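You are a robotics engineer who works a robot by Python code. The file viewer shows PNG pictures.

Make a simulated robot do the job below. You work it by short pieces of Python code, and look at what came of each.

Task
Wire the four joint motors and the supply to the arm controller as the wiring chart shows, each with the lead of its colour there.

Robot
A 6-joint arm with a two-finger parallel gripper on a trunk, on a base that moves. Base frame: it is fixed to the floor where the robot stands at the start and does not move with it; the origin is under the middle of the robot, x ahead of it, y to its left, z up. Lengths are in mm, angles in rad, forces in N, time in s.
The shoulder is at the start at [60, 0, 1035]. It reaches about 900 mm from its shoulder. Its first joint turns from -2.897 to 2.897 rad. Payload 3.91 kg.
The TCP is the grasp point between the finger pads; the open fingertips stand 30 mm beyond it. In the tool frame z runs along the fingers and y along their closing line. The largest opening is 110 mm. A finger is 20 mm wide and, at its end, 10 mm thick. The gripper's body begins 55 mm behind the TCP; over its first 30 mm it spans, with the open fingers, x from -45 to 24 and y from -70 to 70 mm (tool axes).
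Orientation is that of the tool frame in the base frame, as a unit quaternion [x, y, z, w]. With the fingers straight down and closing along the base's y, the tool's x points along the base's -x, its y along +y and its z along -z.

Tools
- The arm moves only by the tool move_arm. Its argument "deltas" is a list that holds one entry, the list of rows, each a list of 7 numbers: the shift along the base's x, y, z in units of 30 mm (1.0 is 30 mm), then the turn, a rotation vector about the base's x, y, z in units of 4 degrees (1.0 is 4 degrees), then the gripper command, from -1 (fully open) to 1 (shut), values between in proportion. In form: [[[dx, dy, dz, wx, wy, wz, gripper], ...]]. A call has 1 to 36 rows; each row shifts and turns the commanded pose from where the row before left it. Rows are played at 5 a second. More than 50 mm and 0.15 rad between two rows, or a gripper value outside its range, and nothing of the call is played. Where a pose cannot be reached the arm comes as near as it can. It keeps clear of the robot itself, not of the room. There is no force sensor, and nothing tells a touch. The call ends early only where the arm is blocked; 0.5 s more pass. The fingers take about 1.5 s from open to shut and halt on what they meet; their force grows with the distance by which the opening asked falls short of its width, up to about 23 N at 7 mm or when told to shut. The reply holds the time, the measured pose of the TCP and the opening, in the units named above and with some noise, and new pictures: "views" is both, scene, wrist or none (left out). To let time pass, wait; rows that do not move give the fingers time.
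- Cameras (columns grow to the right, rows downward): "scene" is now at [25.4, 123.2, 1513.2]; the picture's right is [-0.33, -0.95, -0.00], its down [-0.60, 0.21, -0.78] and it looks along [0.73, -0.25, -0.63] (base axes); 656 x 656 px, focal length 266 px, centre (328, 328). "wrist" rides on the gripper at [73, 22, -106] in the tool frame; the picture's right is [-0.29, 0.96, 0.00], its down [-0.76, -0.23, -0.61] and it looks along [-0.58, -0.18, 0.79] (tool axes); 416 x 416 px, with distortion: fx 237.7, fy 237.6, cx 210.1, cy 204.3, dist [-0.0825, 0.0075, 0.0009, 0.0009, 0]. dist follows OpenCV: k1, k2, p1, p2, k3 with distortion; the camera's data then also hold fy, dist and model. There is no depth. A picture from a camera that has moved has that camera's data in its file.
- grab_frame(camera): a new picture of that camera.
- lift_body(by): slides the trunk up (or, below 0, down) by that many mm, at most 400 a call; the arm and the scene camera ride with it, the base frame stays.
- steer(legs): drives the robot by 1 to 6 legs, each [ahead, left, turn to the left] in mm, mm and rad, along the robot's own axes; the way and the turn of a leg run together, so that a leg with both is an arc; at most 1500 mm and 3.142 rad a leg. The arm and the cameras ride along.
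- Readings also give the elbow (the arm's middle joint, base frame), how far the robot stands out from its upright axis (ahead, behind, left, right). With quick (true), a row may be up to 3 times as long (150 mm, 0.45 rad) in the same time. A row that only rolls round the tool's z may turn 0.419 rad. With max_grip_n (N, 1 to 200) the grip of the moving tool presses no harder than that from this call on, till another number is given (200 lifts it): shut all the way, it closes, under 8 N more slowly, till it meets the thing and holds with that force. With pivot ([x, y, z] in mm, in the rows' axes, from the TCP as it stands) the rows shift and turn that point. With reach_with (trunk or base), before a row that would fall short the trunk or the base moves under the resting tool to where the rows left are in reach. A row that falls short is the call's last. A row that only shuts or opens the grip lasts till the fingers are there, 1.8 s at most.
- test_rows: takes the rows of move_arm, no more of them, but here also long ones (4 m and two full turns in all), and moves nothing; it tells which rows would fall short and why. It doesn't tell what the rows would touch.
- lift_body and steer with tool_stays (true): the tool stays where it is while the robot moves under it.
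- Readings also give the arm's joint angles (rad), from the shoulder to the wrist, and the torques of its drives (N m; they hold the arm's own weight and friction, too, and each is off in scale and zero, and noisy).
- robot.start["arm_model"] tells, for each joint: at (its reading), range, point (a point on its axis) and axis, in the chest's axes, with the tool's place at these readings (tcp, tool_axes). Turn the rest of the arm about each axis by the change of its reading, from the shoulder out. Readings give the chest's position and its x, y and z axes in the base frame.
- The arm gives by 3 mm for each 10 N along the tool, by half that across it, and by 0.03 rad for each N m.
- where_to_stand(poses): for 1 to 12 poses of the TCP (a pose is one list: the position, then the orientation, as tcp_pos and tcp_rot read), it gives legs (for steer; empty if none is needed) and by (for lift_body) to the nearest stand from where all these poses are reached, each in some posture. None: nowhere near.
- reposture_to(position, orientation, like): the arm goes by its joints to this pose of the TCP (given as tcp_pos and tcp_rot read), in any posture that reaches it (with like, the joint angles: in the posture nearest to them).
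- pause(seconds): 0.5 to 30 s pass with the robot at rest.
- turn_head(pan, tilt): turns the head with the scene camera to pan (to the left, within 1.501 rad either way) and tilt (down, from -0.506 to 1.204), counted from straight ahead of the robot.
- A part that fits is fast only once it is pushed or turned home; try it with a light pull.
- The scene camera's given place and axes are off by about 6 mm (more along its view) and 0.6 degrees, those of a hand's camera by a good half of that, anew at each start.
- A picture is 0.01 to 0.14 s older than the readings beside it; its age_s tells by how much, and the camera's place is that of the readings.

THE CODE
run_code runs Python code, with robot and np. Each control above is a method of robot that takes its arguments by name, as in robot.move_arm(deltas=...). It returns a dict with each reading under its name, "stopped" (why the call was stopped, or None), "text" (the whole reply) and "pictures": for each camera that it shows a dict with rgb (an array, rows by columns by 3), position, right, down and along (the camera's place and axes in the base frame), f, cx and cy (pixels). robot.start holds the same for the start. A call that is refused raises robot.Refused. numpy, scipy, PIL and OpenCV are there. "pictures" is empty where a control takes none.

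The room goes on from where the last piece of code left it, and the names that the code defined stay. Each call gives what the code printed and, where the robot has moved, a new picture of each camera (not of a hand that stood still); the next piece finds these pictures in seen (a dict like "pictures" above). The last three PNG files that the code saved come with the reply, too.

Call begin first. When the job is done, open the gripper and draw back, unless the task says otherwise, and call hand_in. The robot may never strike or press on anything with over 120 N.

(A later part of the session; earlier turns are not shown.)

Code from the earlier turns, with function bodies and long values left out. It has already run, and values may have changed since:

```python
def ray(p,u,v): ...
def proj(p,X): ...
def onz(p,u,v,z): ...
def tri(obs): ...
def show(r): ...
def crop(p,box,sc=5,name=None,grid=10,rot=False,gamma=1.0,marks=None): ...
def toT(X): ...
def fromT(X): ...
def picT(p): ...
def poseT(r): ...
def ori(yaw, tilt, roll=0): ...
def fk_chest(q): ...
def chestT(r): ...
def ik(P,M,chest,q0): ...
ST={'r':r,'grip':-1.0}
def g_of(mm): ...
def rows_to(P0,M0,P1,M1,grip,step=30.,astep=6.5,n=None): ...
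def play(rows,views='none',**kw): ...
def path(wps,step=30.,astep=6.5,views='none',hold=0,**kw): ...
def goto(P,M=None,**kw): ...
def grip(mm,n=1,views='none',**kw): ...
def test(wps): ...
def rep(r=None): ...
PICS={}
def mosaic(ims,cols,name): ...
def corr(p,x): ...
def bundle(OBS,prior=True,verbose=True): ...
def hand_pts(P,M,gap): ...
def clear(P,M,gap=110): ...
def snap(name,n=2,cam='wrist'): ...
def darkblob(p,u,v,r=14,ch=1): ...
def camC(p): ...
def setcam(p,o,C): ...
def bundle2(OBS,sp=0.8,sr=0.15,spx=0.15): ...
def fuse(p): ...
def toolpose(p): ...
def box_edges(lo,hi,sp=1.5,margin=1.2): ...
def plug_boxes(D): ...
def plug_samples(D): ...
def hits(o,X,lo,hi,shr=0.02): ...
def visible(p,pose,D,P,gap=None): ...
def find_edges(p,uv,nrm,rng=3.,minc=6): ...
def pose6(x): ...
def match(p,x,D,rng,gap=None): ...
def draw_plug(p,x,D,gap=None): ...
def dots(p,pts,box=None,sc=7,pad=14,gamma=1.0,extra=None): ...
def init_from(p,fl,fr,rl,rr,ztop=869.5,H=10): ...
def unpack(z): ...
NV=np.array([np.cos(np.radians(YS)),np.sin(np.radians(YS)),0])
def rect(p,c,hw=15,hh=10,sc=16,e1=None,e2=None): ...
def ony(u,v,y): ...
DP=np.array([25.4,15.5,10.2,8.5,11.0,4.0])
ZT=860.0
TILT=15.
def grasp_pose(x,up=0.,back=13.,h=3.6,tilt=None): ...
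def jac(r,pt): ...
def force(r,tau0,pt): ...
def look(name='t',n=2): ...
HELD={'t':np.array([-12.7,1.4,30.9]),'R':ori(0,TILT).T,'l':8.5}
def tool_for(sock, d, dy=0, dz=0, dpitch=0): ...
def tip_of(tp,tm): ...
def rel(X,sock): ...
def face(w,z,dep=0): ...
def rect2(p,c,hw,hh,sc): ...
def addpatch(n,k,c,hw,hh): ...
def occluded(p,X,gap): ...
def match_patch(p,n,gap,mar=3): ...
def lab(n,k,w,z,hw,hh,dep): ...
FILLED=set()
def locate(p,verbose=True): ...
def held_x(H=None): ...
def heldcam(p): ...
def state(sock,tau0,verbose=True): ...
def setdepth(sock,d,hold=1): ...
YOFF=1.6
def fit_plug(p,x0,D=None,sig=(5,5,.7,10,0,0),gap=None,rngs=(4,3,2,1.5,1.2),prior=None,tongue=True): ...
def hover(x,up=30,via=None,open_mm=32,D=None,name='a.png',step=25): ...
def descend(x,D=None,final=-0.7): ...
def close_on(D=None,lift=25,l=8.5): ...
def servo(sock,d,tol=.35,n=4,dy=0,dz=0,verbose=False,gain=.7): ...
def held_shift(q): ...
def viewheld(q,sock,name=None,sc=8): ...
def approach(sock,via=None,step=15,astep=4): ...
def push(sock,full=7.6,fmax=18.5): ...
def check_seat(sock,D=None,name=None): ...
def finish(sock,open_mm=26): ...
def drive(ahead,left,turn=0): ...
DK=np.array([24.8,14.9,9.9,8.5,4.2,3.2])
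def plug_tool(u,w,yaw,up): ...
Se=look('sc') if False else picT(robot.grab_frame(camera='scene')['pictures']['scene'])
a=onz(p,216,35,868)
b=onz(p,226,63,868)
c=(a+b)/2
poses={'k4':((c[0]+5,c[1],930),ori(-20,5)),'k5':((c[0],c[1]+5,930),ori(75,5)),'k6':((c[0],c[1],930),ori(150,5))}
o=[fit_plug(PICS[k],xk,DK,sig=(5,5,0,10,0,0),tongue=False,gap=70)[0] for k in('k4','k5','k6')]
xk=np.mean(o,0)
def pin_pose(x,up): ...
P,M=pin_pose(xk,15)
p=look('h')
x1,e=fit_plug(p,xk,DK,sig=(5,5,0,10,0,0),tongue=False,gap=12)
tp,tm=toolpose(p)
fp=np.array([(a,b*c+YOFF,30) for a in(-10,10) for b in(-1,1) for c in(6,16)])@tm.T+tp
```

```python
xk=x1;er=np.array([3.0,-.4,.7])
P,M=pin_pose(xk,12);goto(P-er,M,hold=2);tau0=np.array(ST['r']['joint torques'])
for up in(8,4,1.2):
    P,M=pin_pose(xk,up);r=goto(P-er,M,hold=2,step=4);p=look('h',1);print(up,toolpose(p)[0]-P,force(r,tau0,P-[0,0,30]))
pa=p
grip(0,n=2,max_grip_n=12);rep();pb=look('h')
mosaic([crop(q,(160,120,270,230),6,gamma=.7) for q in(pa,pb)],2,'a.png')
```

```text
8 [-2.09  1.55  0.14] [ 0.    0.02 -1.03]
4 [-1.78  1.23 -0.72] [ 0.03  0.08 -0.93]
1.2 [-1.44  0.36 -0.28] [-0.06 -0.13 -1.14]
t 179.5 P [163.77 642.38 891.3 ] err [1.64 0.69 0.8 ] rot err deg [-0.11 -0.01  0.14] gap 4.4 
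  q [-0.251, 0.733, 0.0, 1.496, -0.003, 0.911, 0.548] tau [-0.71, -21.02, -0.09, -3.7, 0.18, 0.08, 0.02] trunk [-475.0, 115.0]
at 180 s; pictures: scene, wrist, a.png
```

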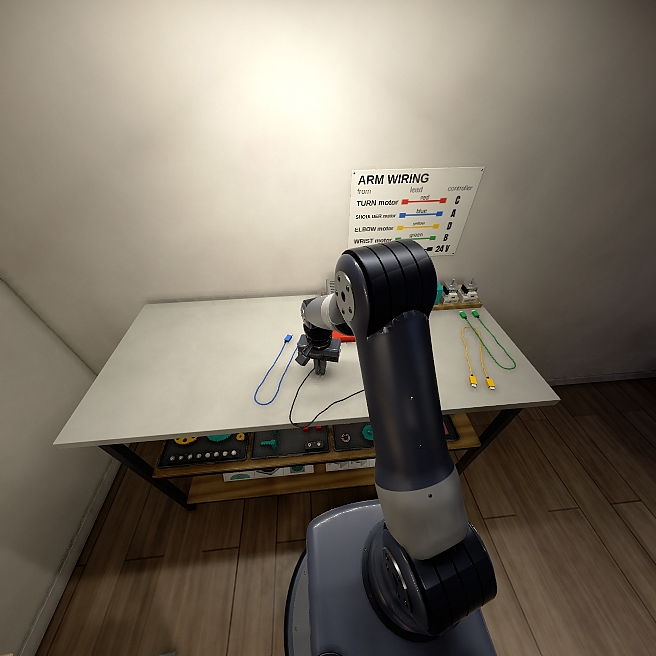

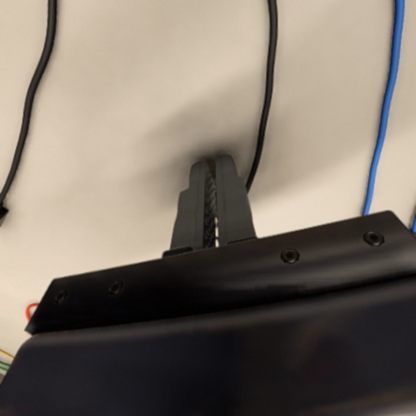

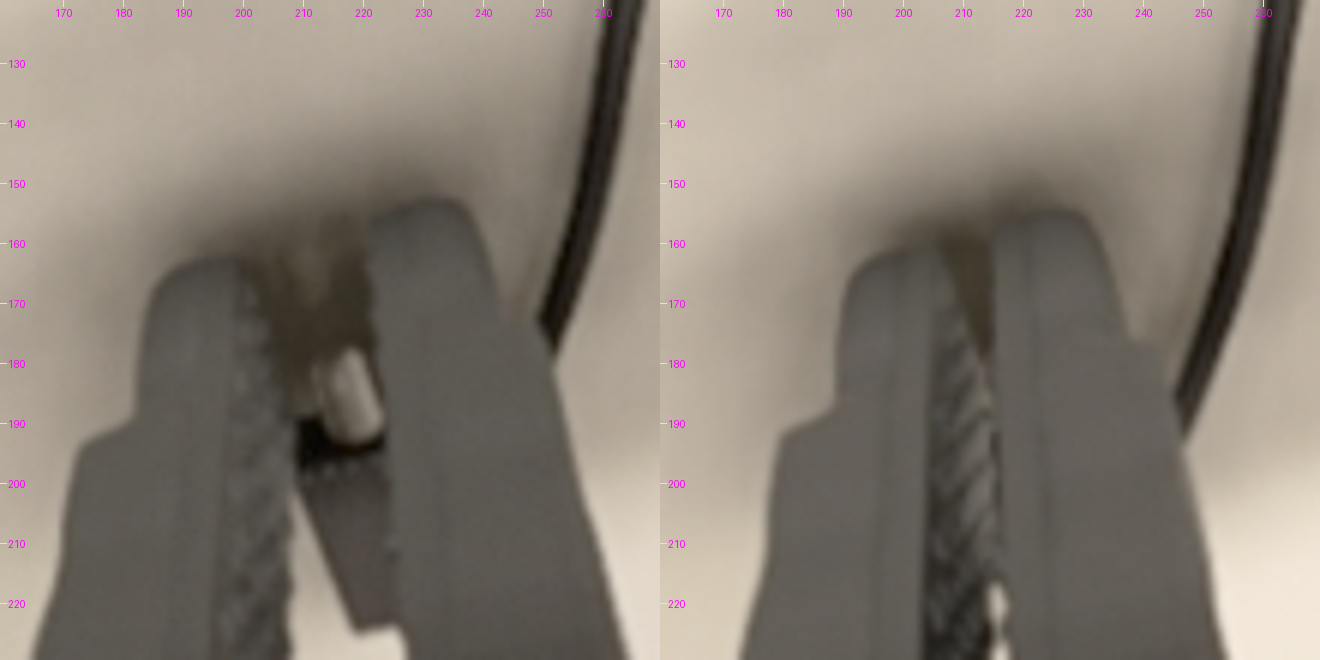

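```python
def pin_at(ru,rw,yaw,up):
    d=np.array([np.cos(np.radians(yaw)),np.sin(np.radians(yaw))]);f=np.array([ru,rw])+35*d
    P,M=pin_pose(np.r_[f,865,yaw,0,0],up);return P-[1.,0,.7],M
d=np.array([np.cos(np.radians(xk[3])),np.sin(np.radians(xk[3]))]);re=xk[:2]-35*d;print(re)
wps=[pin_at(*re,xk[3],4)]+[pin_at(*re,y,4) for y in np.linspace(xk[3],275,8)[1:]]+[pin_at(205,535,275,4),pin_at(205,535,275,1.4)]
print([clear(*w,5)[1] for w in wps]);print(test(wps))
path(wps,step=8,astep=4,hold=2);rep()
grip(16,n=2,max_grip_n=200);goto(ST['P']+[0,0,30],step=10,hold=1)
goto((215,620,1040),ori(-15,10),hold=2)
p=look('ov');Se=picT(robot.grab_frame(camera='scene')['pictures']['scene'])
crop(p,(0,0,416,280),3,'a.png',grid=20);crop(Se,(220,300,420,440),6,'b.png',grid=20)
```

```text
[210.04 629.12]
[('tray', 84.9), ('tray', 85.1), ('tray', 71.9), ('tray', 61.7), ('tray', 56.5), ('tray', 55.3), ('tray', 48.2), ('tray', 36.0), ('tray', 42.8), ('tray', 42.8)]
every row is in reach
t 190.7 P [210.51 488.08 892.9 ] err [ 0.86 -0.74  2.2 ] rot err deg [-0.05  0.15 -0.28] gap 4.4 
  q [0.073, 0.805, 0.0, 1.354, -0.002, 0.984, -1.726] tau [0.07, -24.31, -0.03, -4.38, 0.02, -0.04, 0.03] trunk [-475.0, 115.0]
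at 196 s; pictures: scene, wrist, a.png, b.png
```

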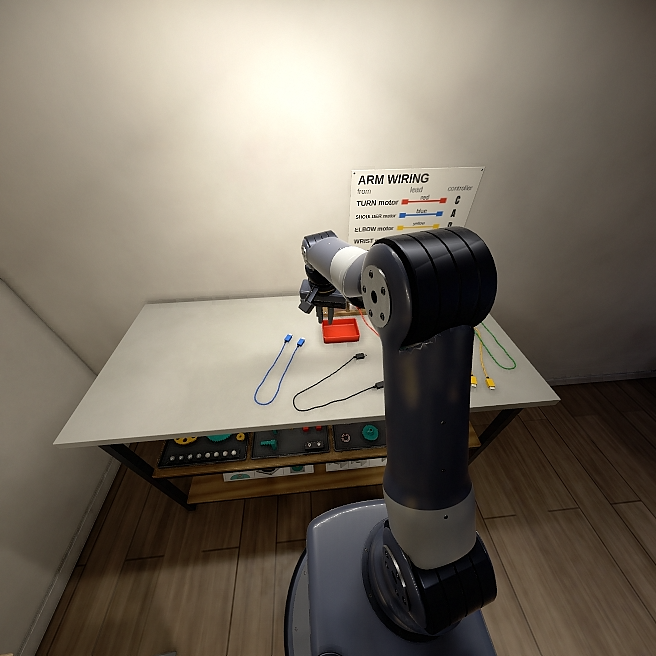

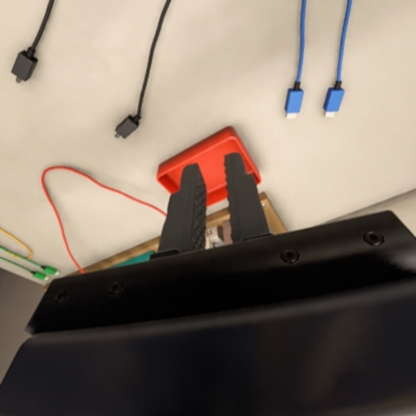

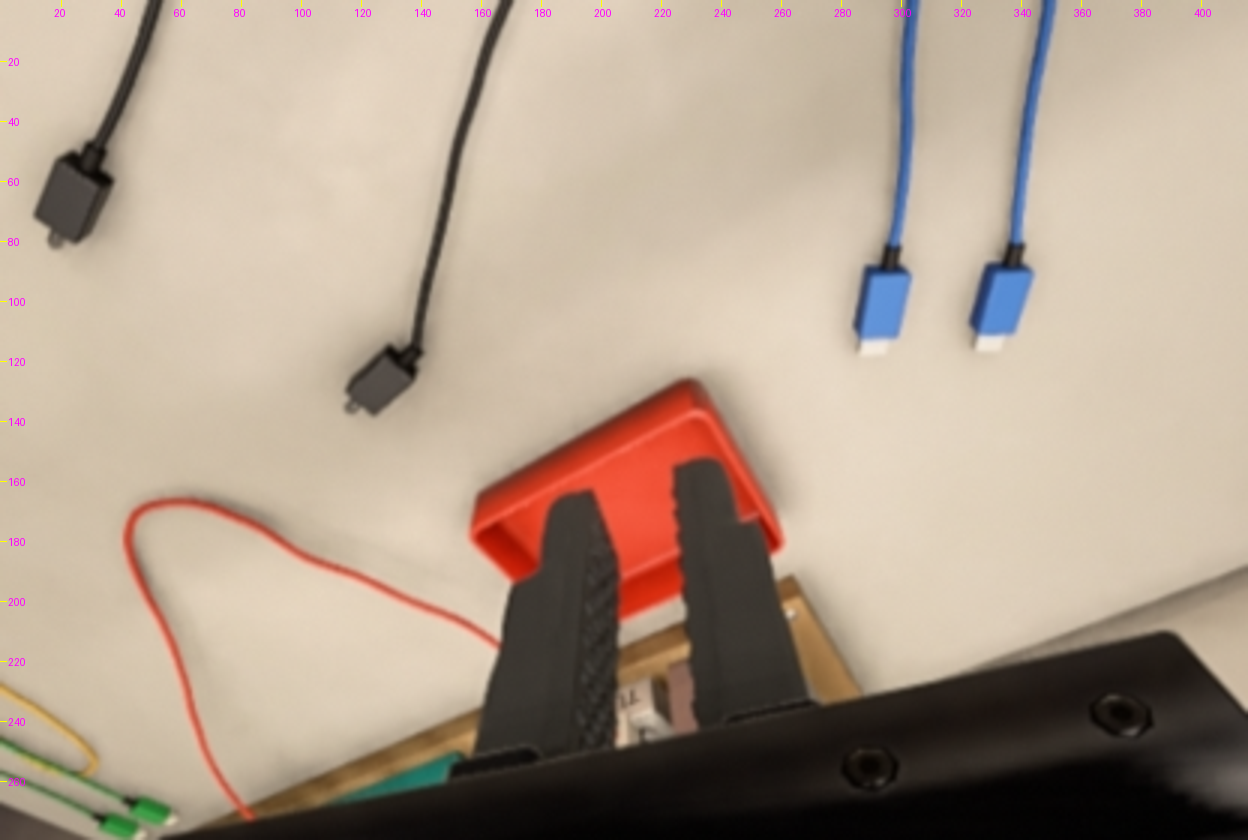

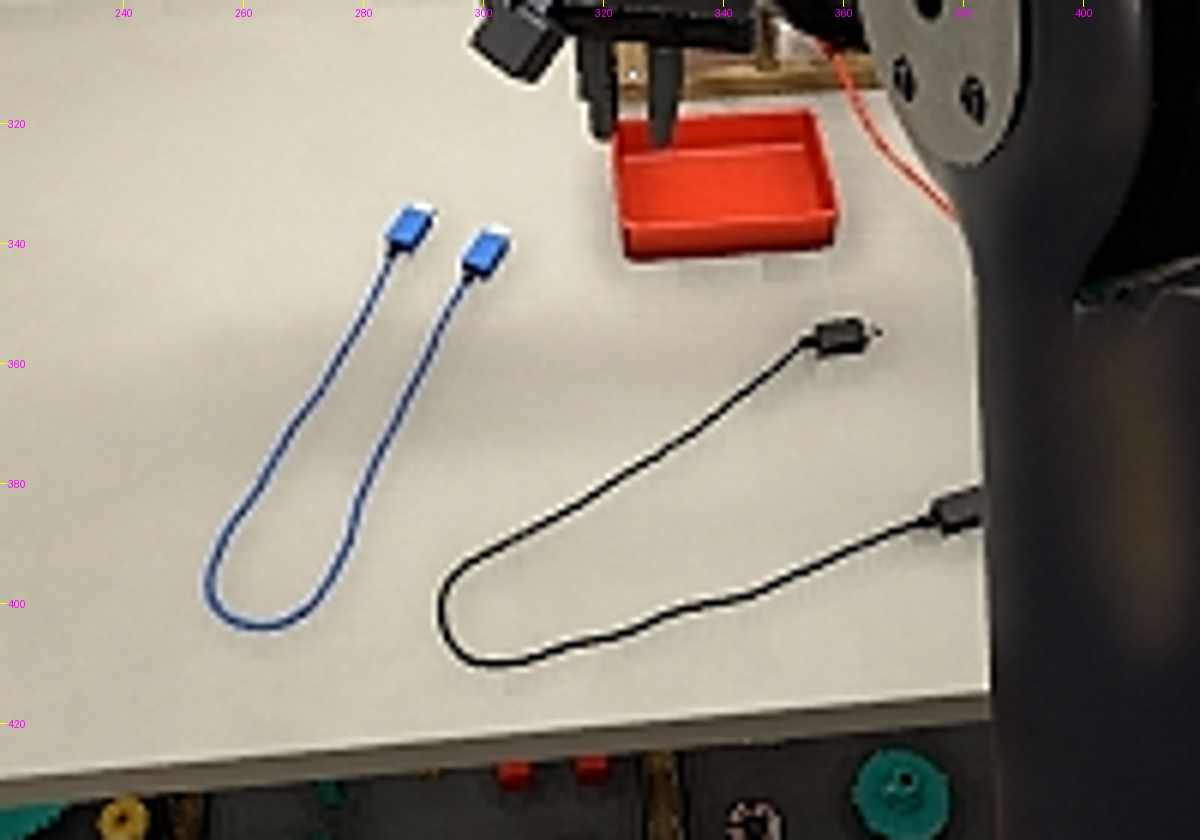

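```python
p=PICS['ov']
XB2=fit_plug(p,init_from(p,(299,112),(285,113),(303,90),(288,89),870.2,10.2),sig=(5,5,0,10,0,0))[0]
XB1=fit_plug(p,init_from(p,(338,111),(324,110.5),(343.5,90),(329,88),870.2,10.2),sig=(5,5,0,10,0,0))[0]
print(XB2,XB1)
Se=picT(robot.grab_frame(camera='scene')['pictures']['scene']);print('tip',onz(Se,261,403,868))
XB2n=hover(XB2)
```

```text
[300.87 690.19 865.1  -28.92   0.     0.  ] [324.52 731.91 865.1  -29.26   0.     0.  ]
tip [ 80.33 813.04 868.  ]
t 198.4 P [284.   698.85 922.  ] err [ 2.09  0.02 -0.58] rot err deg [-0.31  0.07  0.2 ] gap 32.4 
  q [-0.36, 0.906, 0.0, 1.079, -0.241, 0.998, 0.976] tau [0.56, -27.31, 0.26, -4.88, -0.08, -0.3, -0.02] trunk [-475.0, 115.0]
plug [301.43 690.47 865.1  -31.11   0.     0.  ] (92, 0.23)
at 198 s; pictures: scene, wrist, a.png
```

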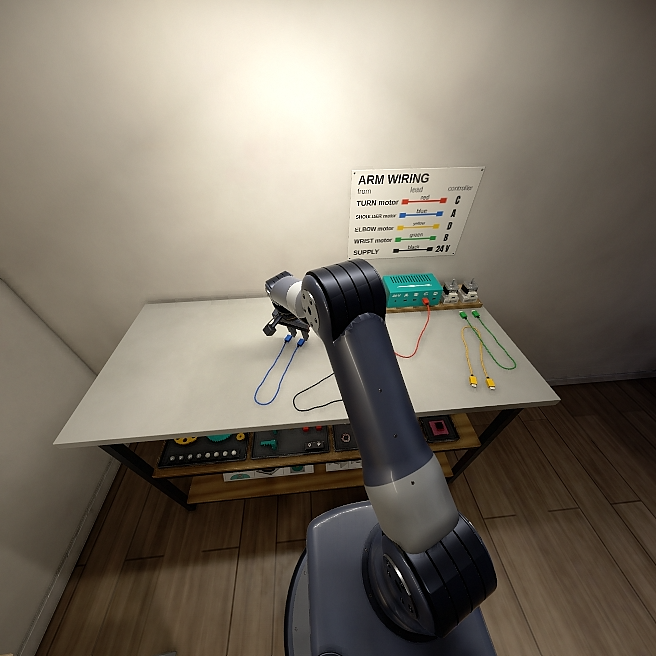

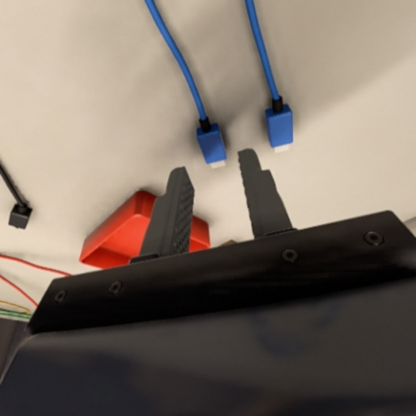

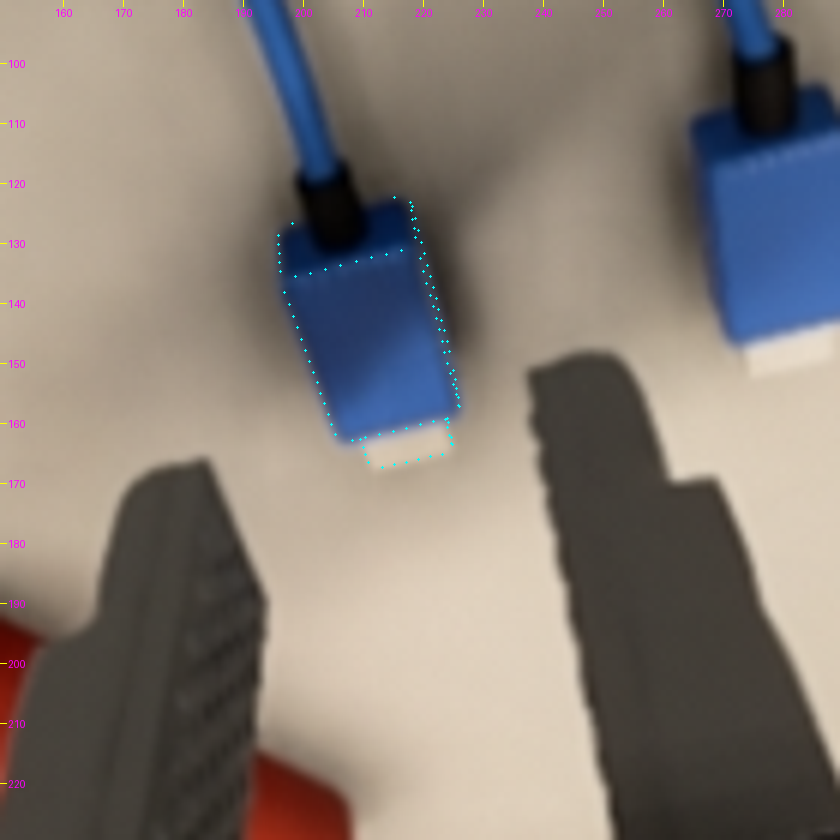

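```python
x=descend(XB2n);close_on(lift=20)
def rear_at(u,w,h,yaw):
    M=ori(yaw,TILT);d=np.array([np.cos(np.radians(yaw)),np.sin(np.radians(yaw)),0])
    return np.array([u,w,ZT+5+h])+35*d-M@HELD['t'],M
wps=[rear_at(262,705,70,-30),rear_at(215,720,150,-25),rear_at(140,745,205,-20),rear_at(65,760,240,-15),rear_at(55,690,275,-10)]
print(test(wps))
path(wps,step=15,hold=2);rep()
```

```text
up 12 plug [300.69 691.61 -30.71] (82, 0.2) tool err [ 2.05  1.04 -1.35]
 up 6 plug [300.49 690.83 -30.71] (84, 0.22) tool err [ 1.27  0.37 -0.32]
 up 2.5 plug [300.47 690.6  -30.74] (86, 0.21) tool err [ 2.07 -0.91 -0.4 ]
 at grasp: plug in tool [-11.59   1.22  31.62] yaw diff -0.32283463103704335 F [ 0.04 -0.16 -0.05] z err 0.24928790740750628
gap 14.9
held [-11.8    1.92  31.53] (39, 0.13)
after lift [ 0.14 -0.07  0.    0.    0.    0.  ] (40, 0.25)
every row is in reach
t 210.8 P [  71.43  685.25 1166.4 ] err [ 1.56 -0.18 -1.01] rot err deg [-0.21 -0.09 -0.07] gap 14.9 
  q [-0.497, 0.129, 0.0, 1.456, -0.168, 1.353, 0.693] tau [0.66, -10.5, 0.14, -6.1, -0.04, -0.35, -0.06] trunk [-475.0, 115.0]
at 211 s; pictures: scene, wrist, a.png
```

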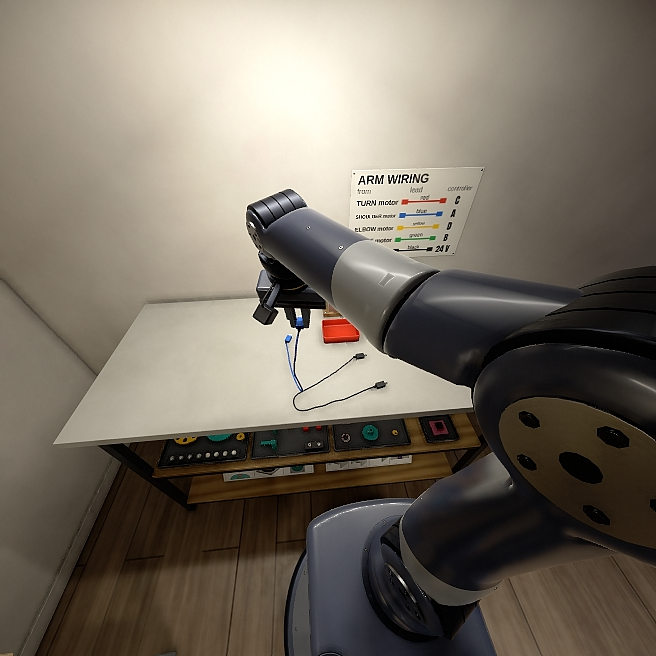

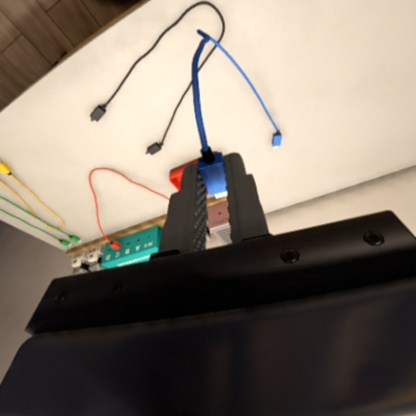

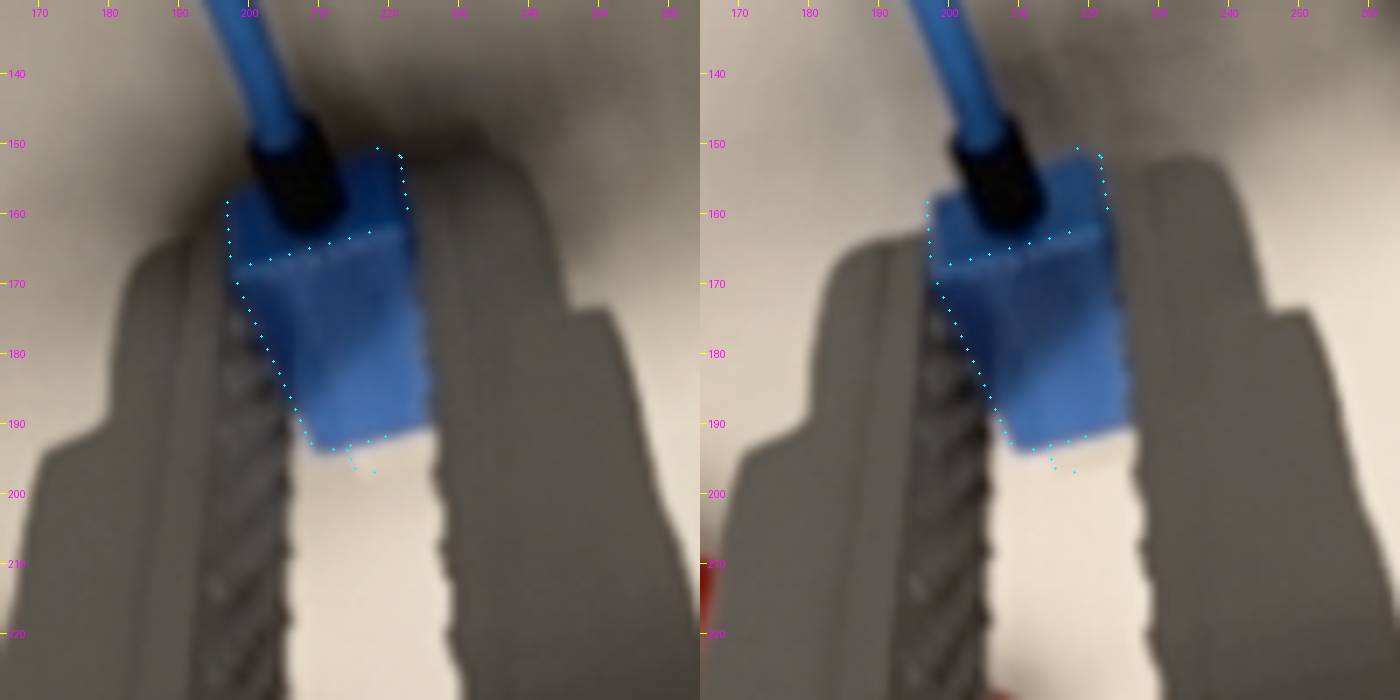

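```python
wps=[rear_at(90,595,280,-5),rear_at(150,525,275,0),rear_at(200,490,250,0),rear_at(265,460,195,0),rear_at(315,435,125,0)]
print(test(wps))
path(wps,step=15,hold=2);rep()
```

```text
every row is in reach
t 218.4 P [ 333.94  434.43 1016.9 ] err [ 3.5   1.34 -0.51] rot err deg [ 0.07 -0.11 -0.23] gap 14.9 
  q [0.161, 0.841, 0.0, 0.894, 0.047, 1.145, -0.173] tau [-0.14, -26.56, -0.04, -6.15, 0.02, -0.22, 0.06] trunk [-475.0, 115.0]
at 218 s; pictures: scene, wrist
```

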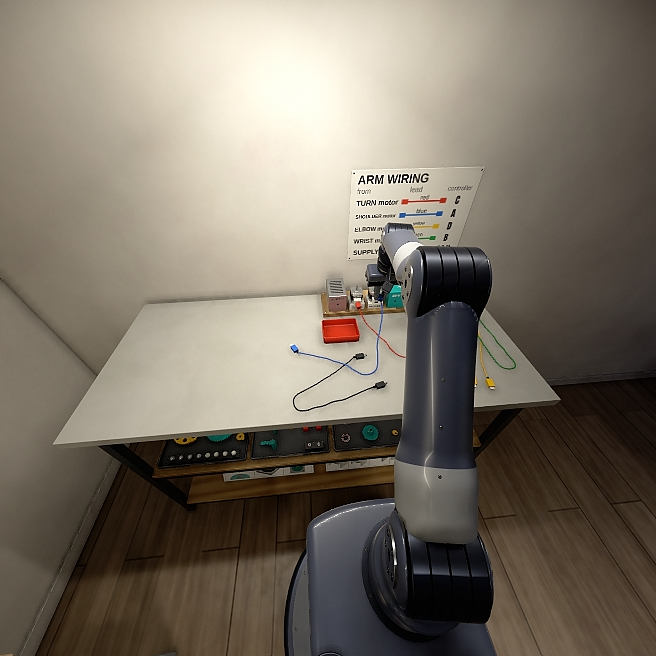

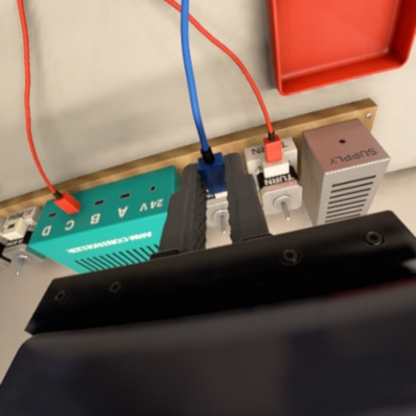

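```python
q=approach('SH')
ok=push('SH')
```

```text
clear [('mL', 26.0), ('board', 32.2)]
t 220.3 P [371.14 417.13 938.2 ] err [ 2.85  1.52 -0.06] rot err deg [ 0.14 -0.36 -0.23] gap 14.9 
  q [0.176, 1.037, 0.0, 0.775, 0.049, 1.063, -0.175] tau [0.19, -30.46, 0.04, -5.93, 0.08, -0.24, 0.05] trunk [-475.0, 115.0]
  loc ['A', 'B', 'D', 'mTU2'] dx [-0.5   0.15  0.5 ] [-0.   -0.03  0.1 ] res 0.1
 servo e [-8.97  0.62 -0.96] rot [ 0.13 -0.37 -0.21]
  loc ['A', 'B', 'V', 'mTU2'] dx [-0.84  0.15  0.47] [0.01 0.   0.07] res 0.09
 servo e [-0.25  0.32 -0.13] rot [ 0.08 -0.21 -0.24]
 servo e [-4.75  0.31 -0.12] rot [ 0.08 -0.21 -0.24]
 servo e [-0.85 -0.6  -0.13] rot [ 0.1  -0.18 -0.25]
 servo e [ 0.7  -0.37  0.09] rot [ 0.1  -0.26 -0.25]
 servo e [-0.35  0.05 -0.79] rot [ 0.09 -0.16 -0.24]
 servo e [-0.45  0.63  0.44] rot [ 0.07 -0.21 -0.27]
shift in hand 0.93
 cmd [-4.28 -0.01  1.34] tip [-1.17 -0.3   0.32] F [ 1.63 -0.3  -2.52] rot [ 0.12 -0.2  -0.21] gap 14.9
 cmd [-2.78 -0.01  1.34] tip [-0.34 -0.24  0.31] F [ 3.01  0.05 -3.29] rot [ 0.06 -0.22 -0.24] gap 14.9
 cmd [-1.28 -0.01  1.34] tip [ 0.74 -0.11  0.39] F [ 4.53 -0.06 -2.63] rot [ 0.07 -0.08 -0.24] gap 14.9
 cmd [ 0.22 -0.01  1.34] tip [ 0.96 -0.08  0.4 ] F [ 5.87 -0.1  -2.41] rot [ 0.09  0.06 -0.28] gap 14.9
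 cmd [ 1.72 -0.01  1.34] tip [ 1.2  -0.01  0.39] F [ 9.49 -0.64 -3.17] rot [ 0.1   0.22 -0.26] gap 14.9
 cmd [ 3.22 -0.01  1.34] tip [2.79 0.21 0.39] F [11.89 -1.17 -3.19] rot [ 0.14  0.41 -0.23] gap 14.9
 cmd [ 4.72 -0.01  1.34] tip [3.46 0.18 0.38] F [14.03 -1.34 -3.23] rot [ 0.14  0.57 -0.25] gap 14.9
 cmd [ 6.22 -0.01  1.34] tip [5.96 0.16 0.36] F [12.31 -1.12 -3.44] rot [ 0.13  0.45 -0.22] gap 14.9
 cmd [ 7.72 -0.01  1.34] tip [7.36 0.15 0.33] F [11.66 -0.91 -3.3 ] rot [ 0.12  0.44 -0.23] gap 14.9
 cmd [ 9.22 -0.01  1.34] tip [7.51 0.16 0.37] F [15.13  0.04 -3.49] rot [ 0.08  0.58 -0.32] gap 14.9
 cmd [10.72 -0.01  1.34] tip [7.51 0.17 0.33] F [19.76 -1.56 -4.2 ] rot [ 0.11  0.8  -0.26] gap 14.9
force limit
shift in hand 0.84 ok False
at 230 s; pictures: scene, wrist, a.png
```

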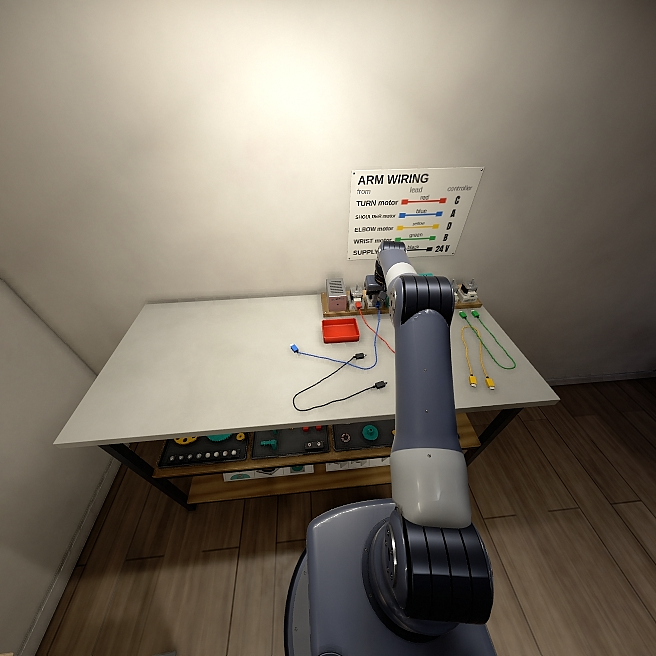

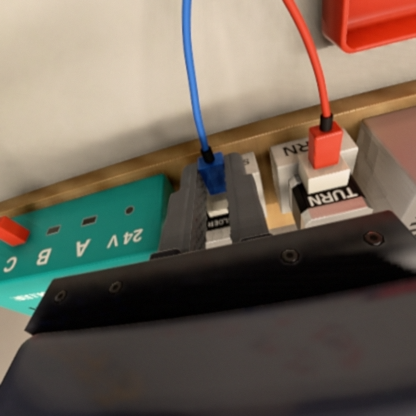

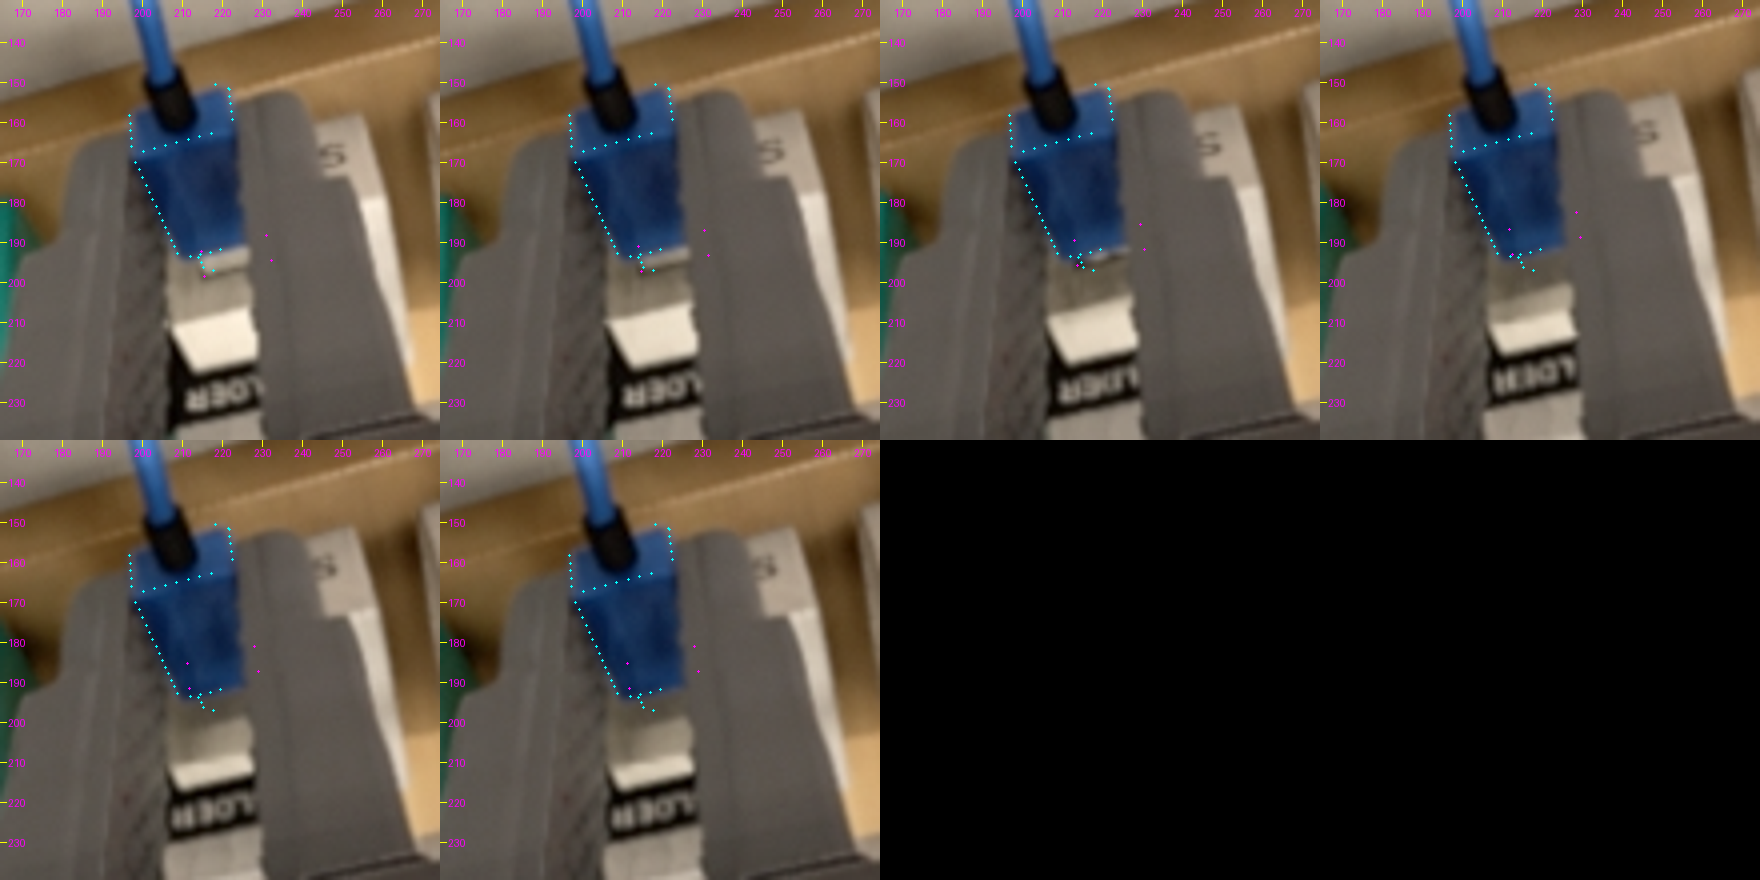

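```python
ST['P']=ST['P']+np.array([2.3,0.2,-0.7])   # bookkeeping only: my record of the aim was offset after the drive
def finish(sock,open_mm=26):
    d0=ST['depth']+ST.get('off',0)
    for d in(d0-.5,d0-3.0,d0+3.8,d0-.3):
        setdepth(sock,d);q,e,Fv=state(sock,ST['tau0'])
    grip(open_mm,n=2);FILLED.add(sock)
    goto(ST['P']+[-4,0,18],step=9);goto(ST['P']+[-22,0,12],hold=2,step=12)
    check_seat(sock,HELD.get('D'),name='a.png')
def push(sock,full=7.0,fmax=19):
    tau0=np.array(ST['r']['joint torques']);ST['tau0']=tau0;ims=[];last=-9;ok=False;offs=[]
    for i in range(16):
        goto(ST['P']+NV*1.5,hold=1);q,e,Fv=state(sock,tau0)
        if i<2: offs.append(rel(tip_of(ST['P'],ST['M']),sock)[0]-e[0])
        if i%2: ims.append(viewheld(q,sock,sc=4))
        if e[0]>full and e[0]-last<.2 and Fv[0]>15: ok=True;break
        if e[0]<0.5 and Fv[0]>8: print('missed?');break
        if Fv[0]>fmax: print('force limit');break
        last=e[0]
    ims.append(viewheld(q,sock,sc=4));mosaic(ims,4,'a.png');ST['depth']=e[0];ST['off']=np.mean(offs);print('shift in hand',held_shift(q),'ok',ok);return ok
ST['off']=-.5
finish('SH')
Se=picT(robot.grab_frame(camera='scene')['pictures']['scene']);crop(Se,(270,300,420,420),7,'b.png',grid=10)
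```

```text
cmd [6.51 0.23 0.64] tip [7.49 0.17 0.39] F [ 1.61 -1.1  -0.76] rot [ 0.09 -0.17 -0.21] gap 14.9
 cmd [4.01 0.23 0.64] tip [7.41 0.16 0.44] F [-6.58 -0.98  2.  ] rot [ 0.11 -0.58 -0.19] gap 14.9
 cmd [10.81  0.23  0.64] tip [7.47 0.13 0.35] F [12.33 -2.65 -2.63] rot [ 0.22  0.44 -0.12] gap 14.9
 cmd [6.71 0.23 0.64] tip [7.51 0.13 0.4 ] F [ 2.08 -2.09 -0.38] rot [ 0.16 -0.12 -0.19] gap 14.9
  loc ['lA', 'A', 'lB', 'B', 'lC', 'lD', 'D', 'SU', 'mTU2'] dx [0.26 0.23 1.07] [-0.01  0.02  0.05] res 0.14
SH housing front rel. to face [ 0.02 -0.14  0.  ] [-1.06  0.    0.  ] (36, 0.18)
at 235 s; pictures: scene, wrist, a.png, b.png
```

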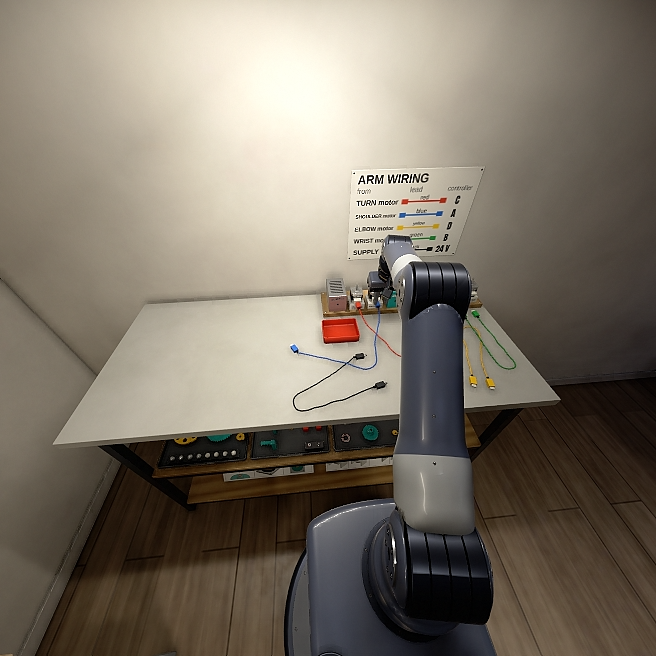

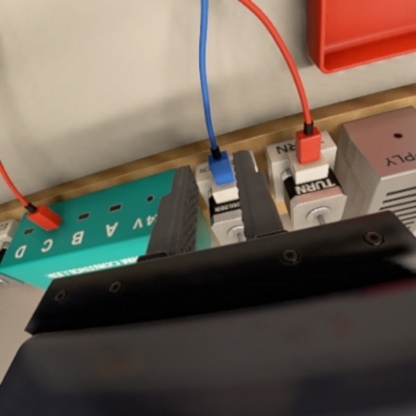

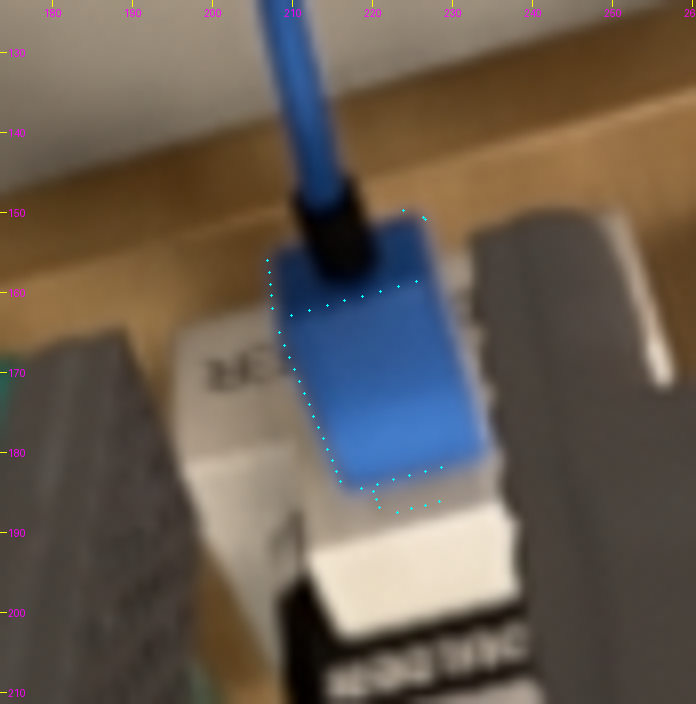

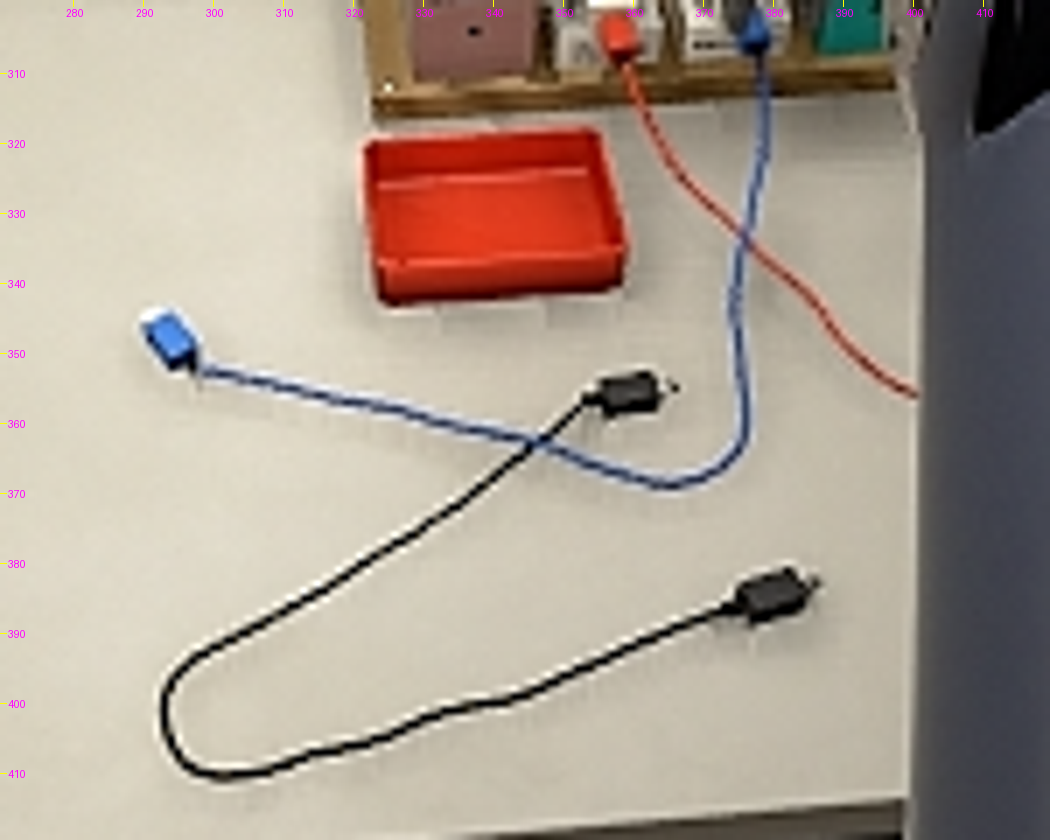

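```python
a=onz(Se,291.5,345,869);b=onz(Se,296,350.5,869);print(a,b,'tip',onz(Se,370,367,866))
x0=np.r_[a[:2],ZT+5.1,np.degrees(np.arctan2(*(a-b)[1::-1])),0,0];print(x0)
P,M=grasp_pose(x0,up=60);ST['grip']=g_of(60)
path([(ST['P']+[-40,0,40],None),((270,620,1000),ori(20,15)),(P,M)],hold=3);rep()
p=look('h');dots(p,draw_plug(p,x0,DP),box=(150,70,290,210),sc=6).save('a.png')
```

```text
[288.13 730.46 869.  ] [262.22 715.99 869.  ] tip [174.51 491.88 866.  ]
[288.13 730.46 865.1   29.17   0.     0.  ]
t 239.3 P [270.82 721.03 952.8 ] err [0.81 0.69 0.22] rot err deg [-0.14 -0.02 -0.51] gap 60.0 
  q [-0.318, 0.808, 0.0, 1.159, 0.059, 0.918, -0.215] tau [0.19, -25.54, 0.09, -5.64, 0.11, -0.32, 0.01] trunk [-475.0, 115.0]
at 239 s; pictures: scene, wrist, a.png
```

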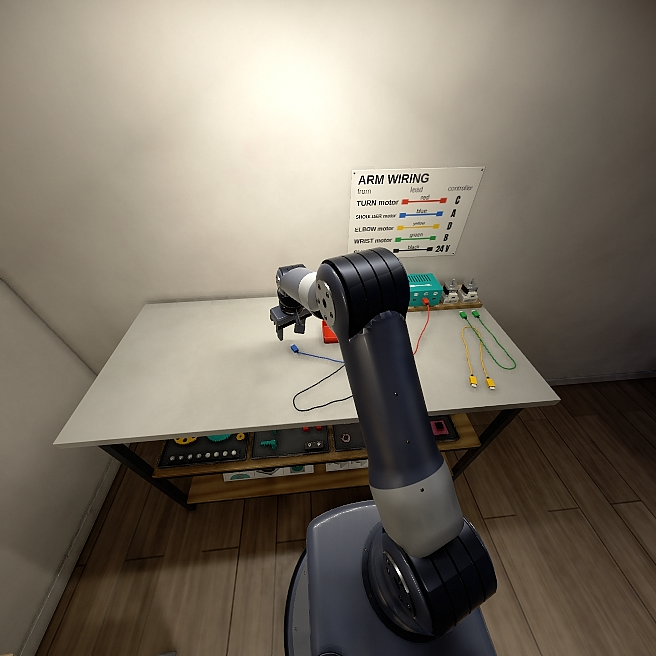

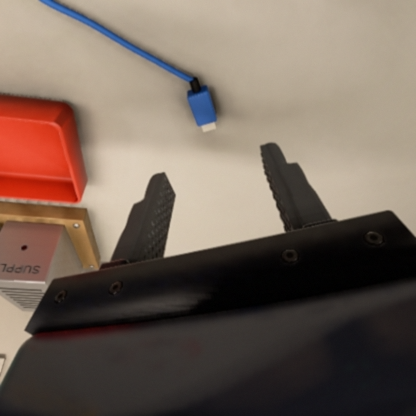

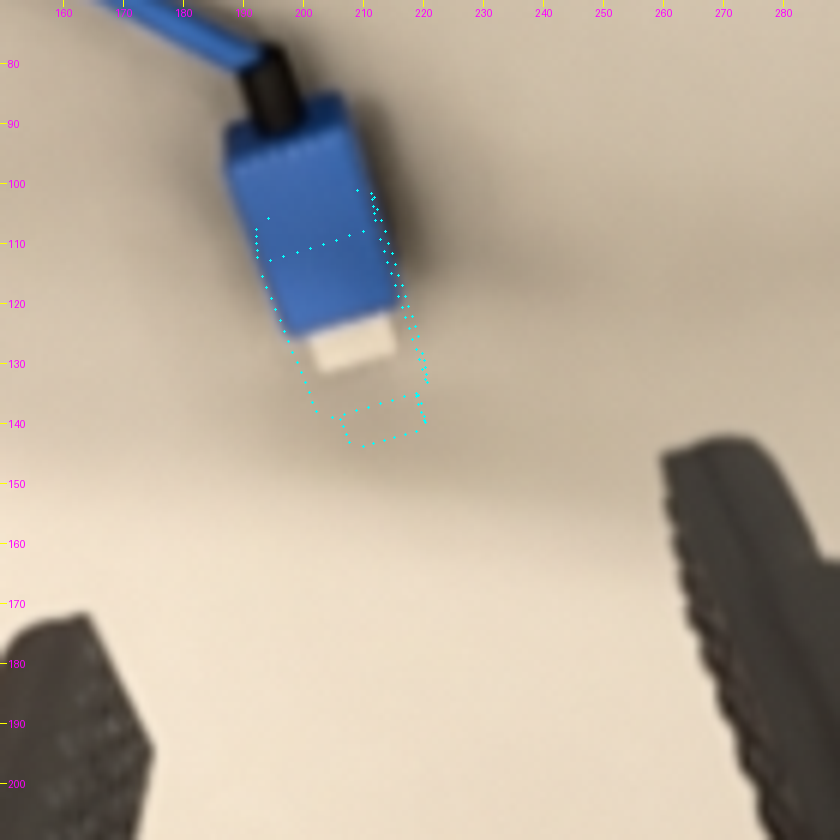

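```python
p=PICS['h']
x1=fit_plug(p,init_from(p,(216,120.5),(197,126),(207,91),(186.5,97),870.2,10.2),sig=(5,5,0,10,0,0));print(x1)
x1=hover(x1[0],name=None)
x=descend(x1);close_on(lift=20)
wps=[rear_at(235,690,80,25),rear_at(210,630,170,18),rear_at(180,550,235,10),rear_at(155,480,290,5),rear_at(135,400,300,0),rear_at(150,370,245,0),rear_at(235,350,220,0),rear_at(300,330,165,0),rear_at(330,315,100,0)]
print(test(wps))
if abs(HELD['t'][0]+12.6)<1.5 and 14<ST['r']['finger_gap']<16:
    path(wps,step=15,hold=2);rep()
```

```text
(array([276.23, 723.66, 865.1 ,  27.83,   0.  ,   0.  ]), (93, 0.23))
t 240.4 P [259.29 712.21 922.  ] err [ 0.68 -0.34 -0.58] rot err deg [ 0.32  0.11 -0.03] gap 32.1 
  q [-0.307, 0.817, 0.0, 1.246, 0.072, 0.822, -0.222] tau [-0.13, -25.44, -0.01, -5.45, 0.03, -0.2, 0.05] trunk [-475.0, 115.0]
plug [275.48 723.65 865.1   27.6    0.     0.  ] (88, 0.2)
 up 12 plug [274.74 723.74  27.07] (80, 0.28) tool err [-0.74 -0.89  0.01]
 up 6 plug [274.93 723.23  27.28] (80, 0.24) tool err [-0.22 -0.94  0.28]
 up 2.5 plug [275.45 723.71  26.45] (80, 0.27) tool err [ 0.15 -1.16 -0.35]
 at grasp: plug in tool [-13.28   2.43  31.69] yaw diff 0.810816653520888 F [-0.08  0.1  -0.09] z err -0.03266941672472967
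gap 15.1
held [-13.36   1.41  31.85] (36, 0.21)
after lift [0.5  0.01 0.   0.   0.   0.  ] (36, 0.2)
every row is in reach
t 258.7 P [345.45 312.25 992.6 ] err [ 1.6  -1.35  0.29] rot err deg [ 0.29 -0.04 -0.17] gap 15.1 
  q [0.351, 0.997, 0.0, 0.686, 0.098, 1.213, -0.37] tau [0.33, -30.28, 0.25, -5.96, 0.08, -0.3, 0.02] trunk [-475.0, 115.0]
at 259 s; pictures: scene, wrist, a.png
```

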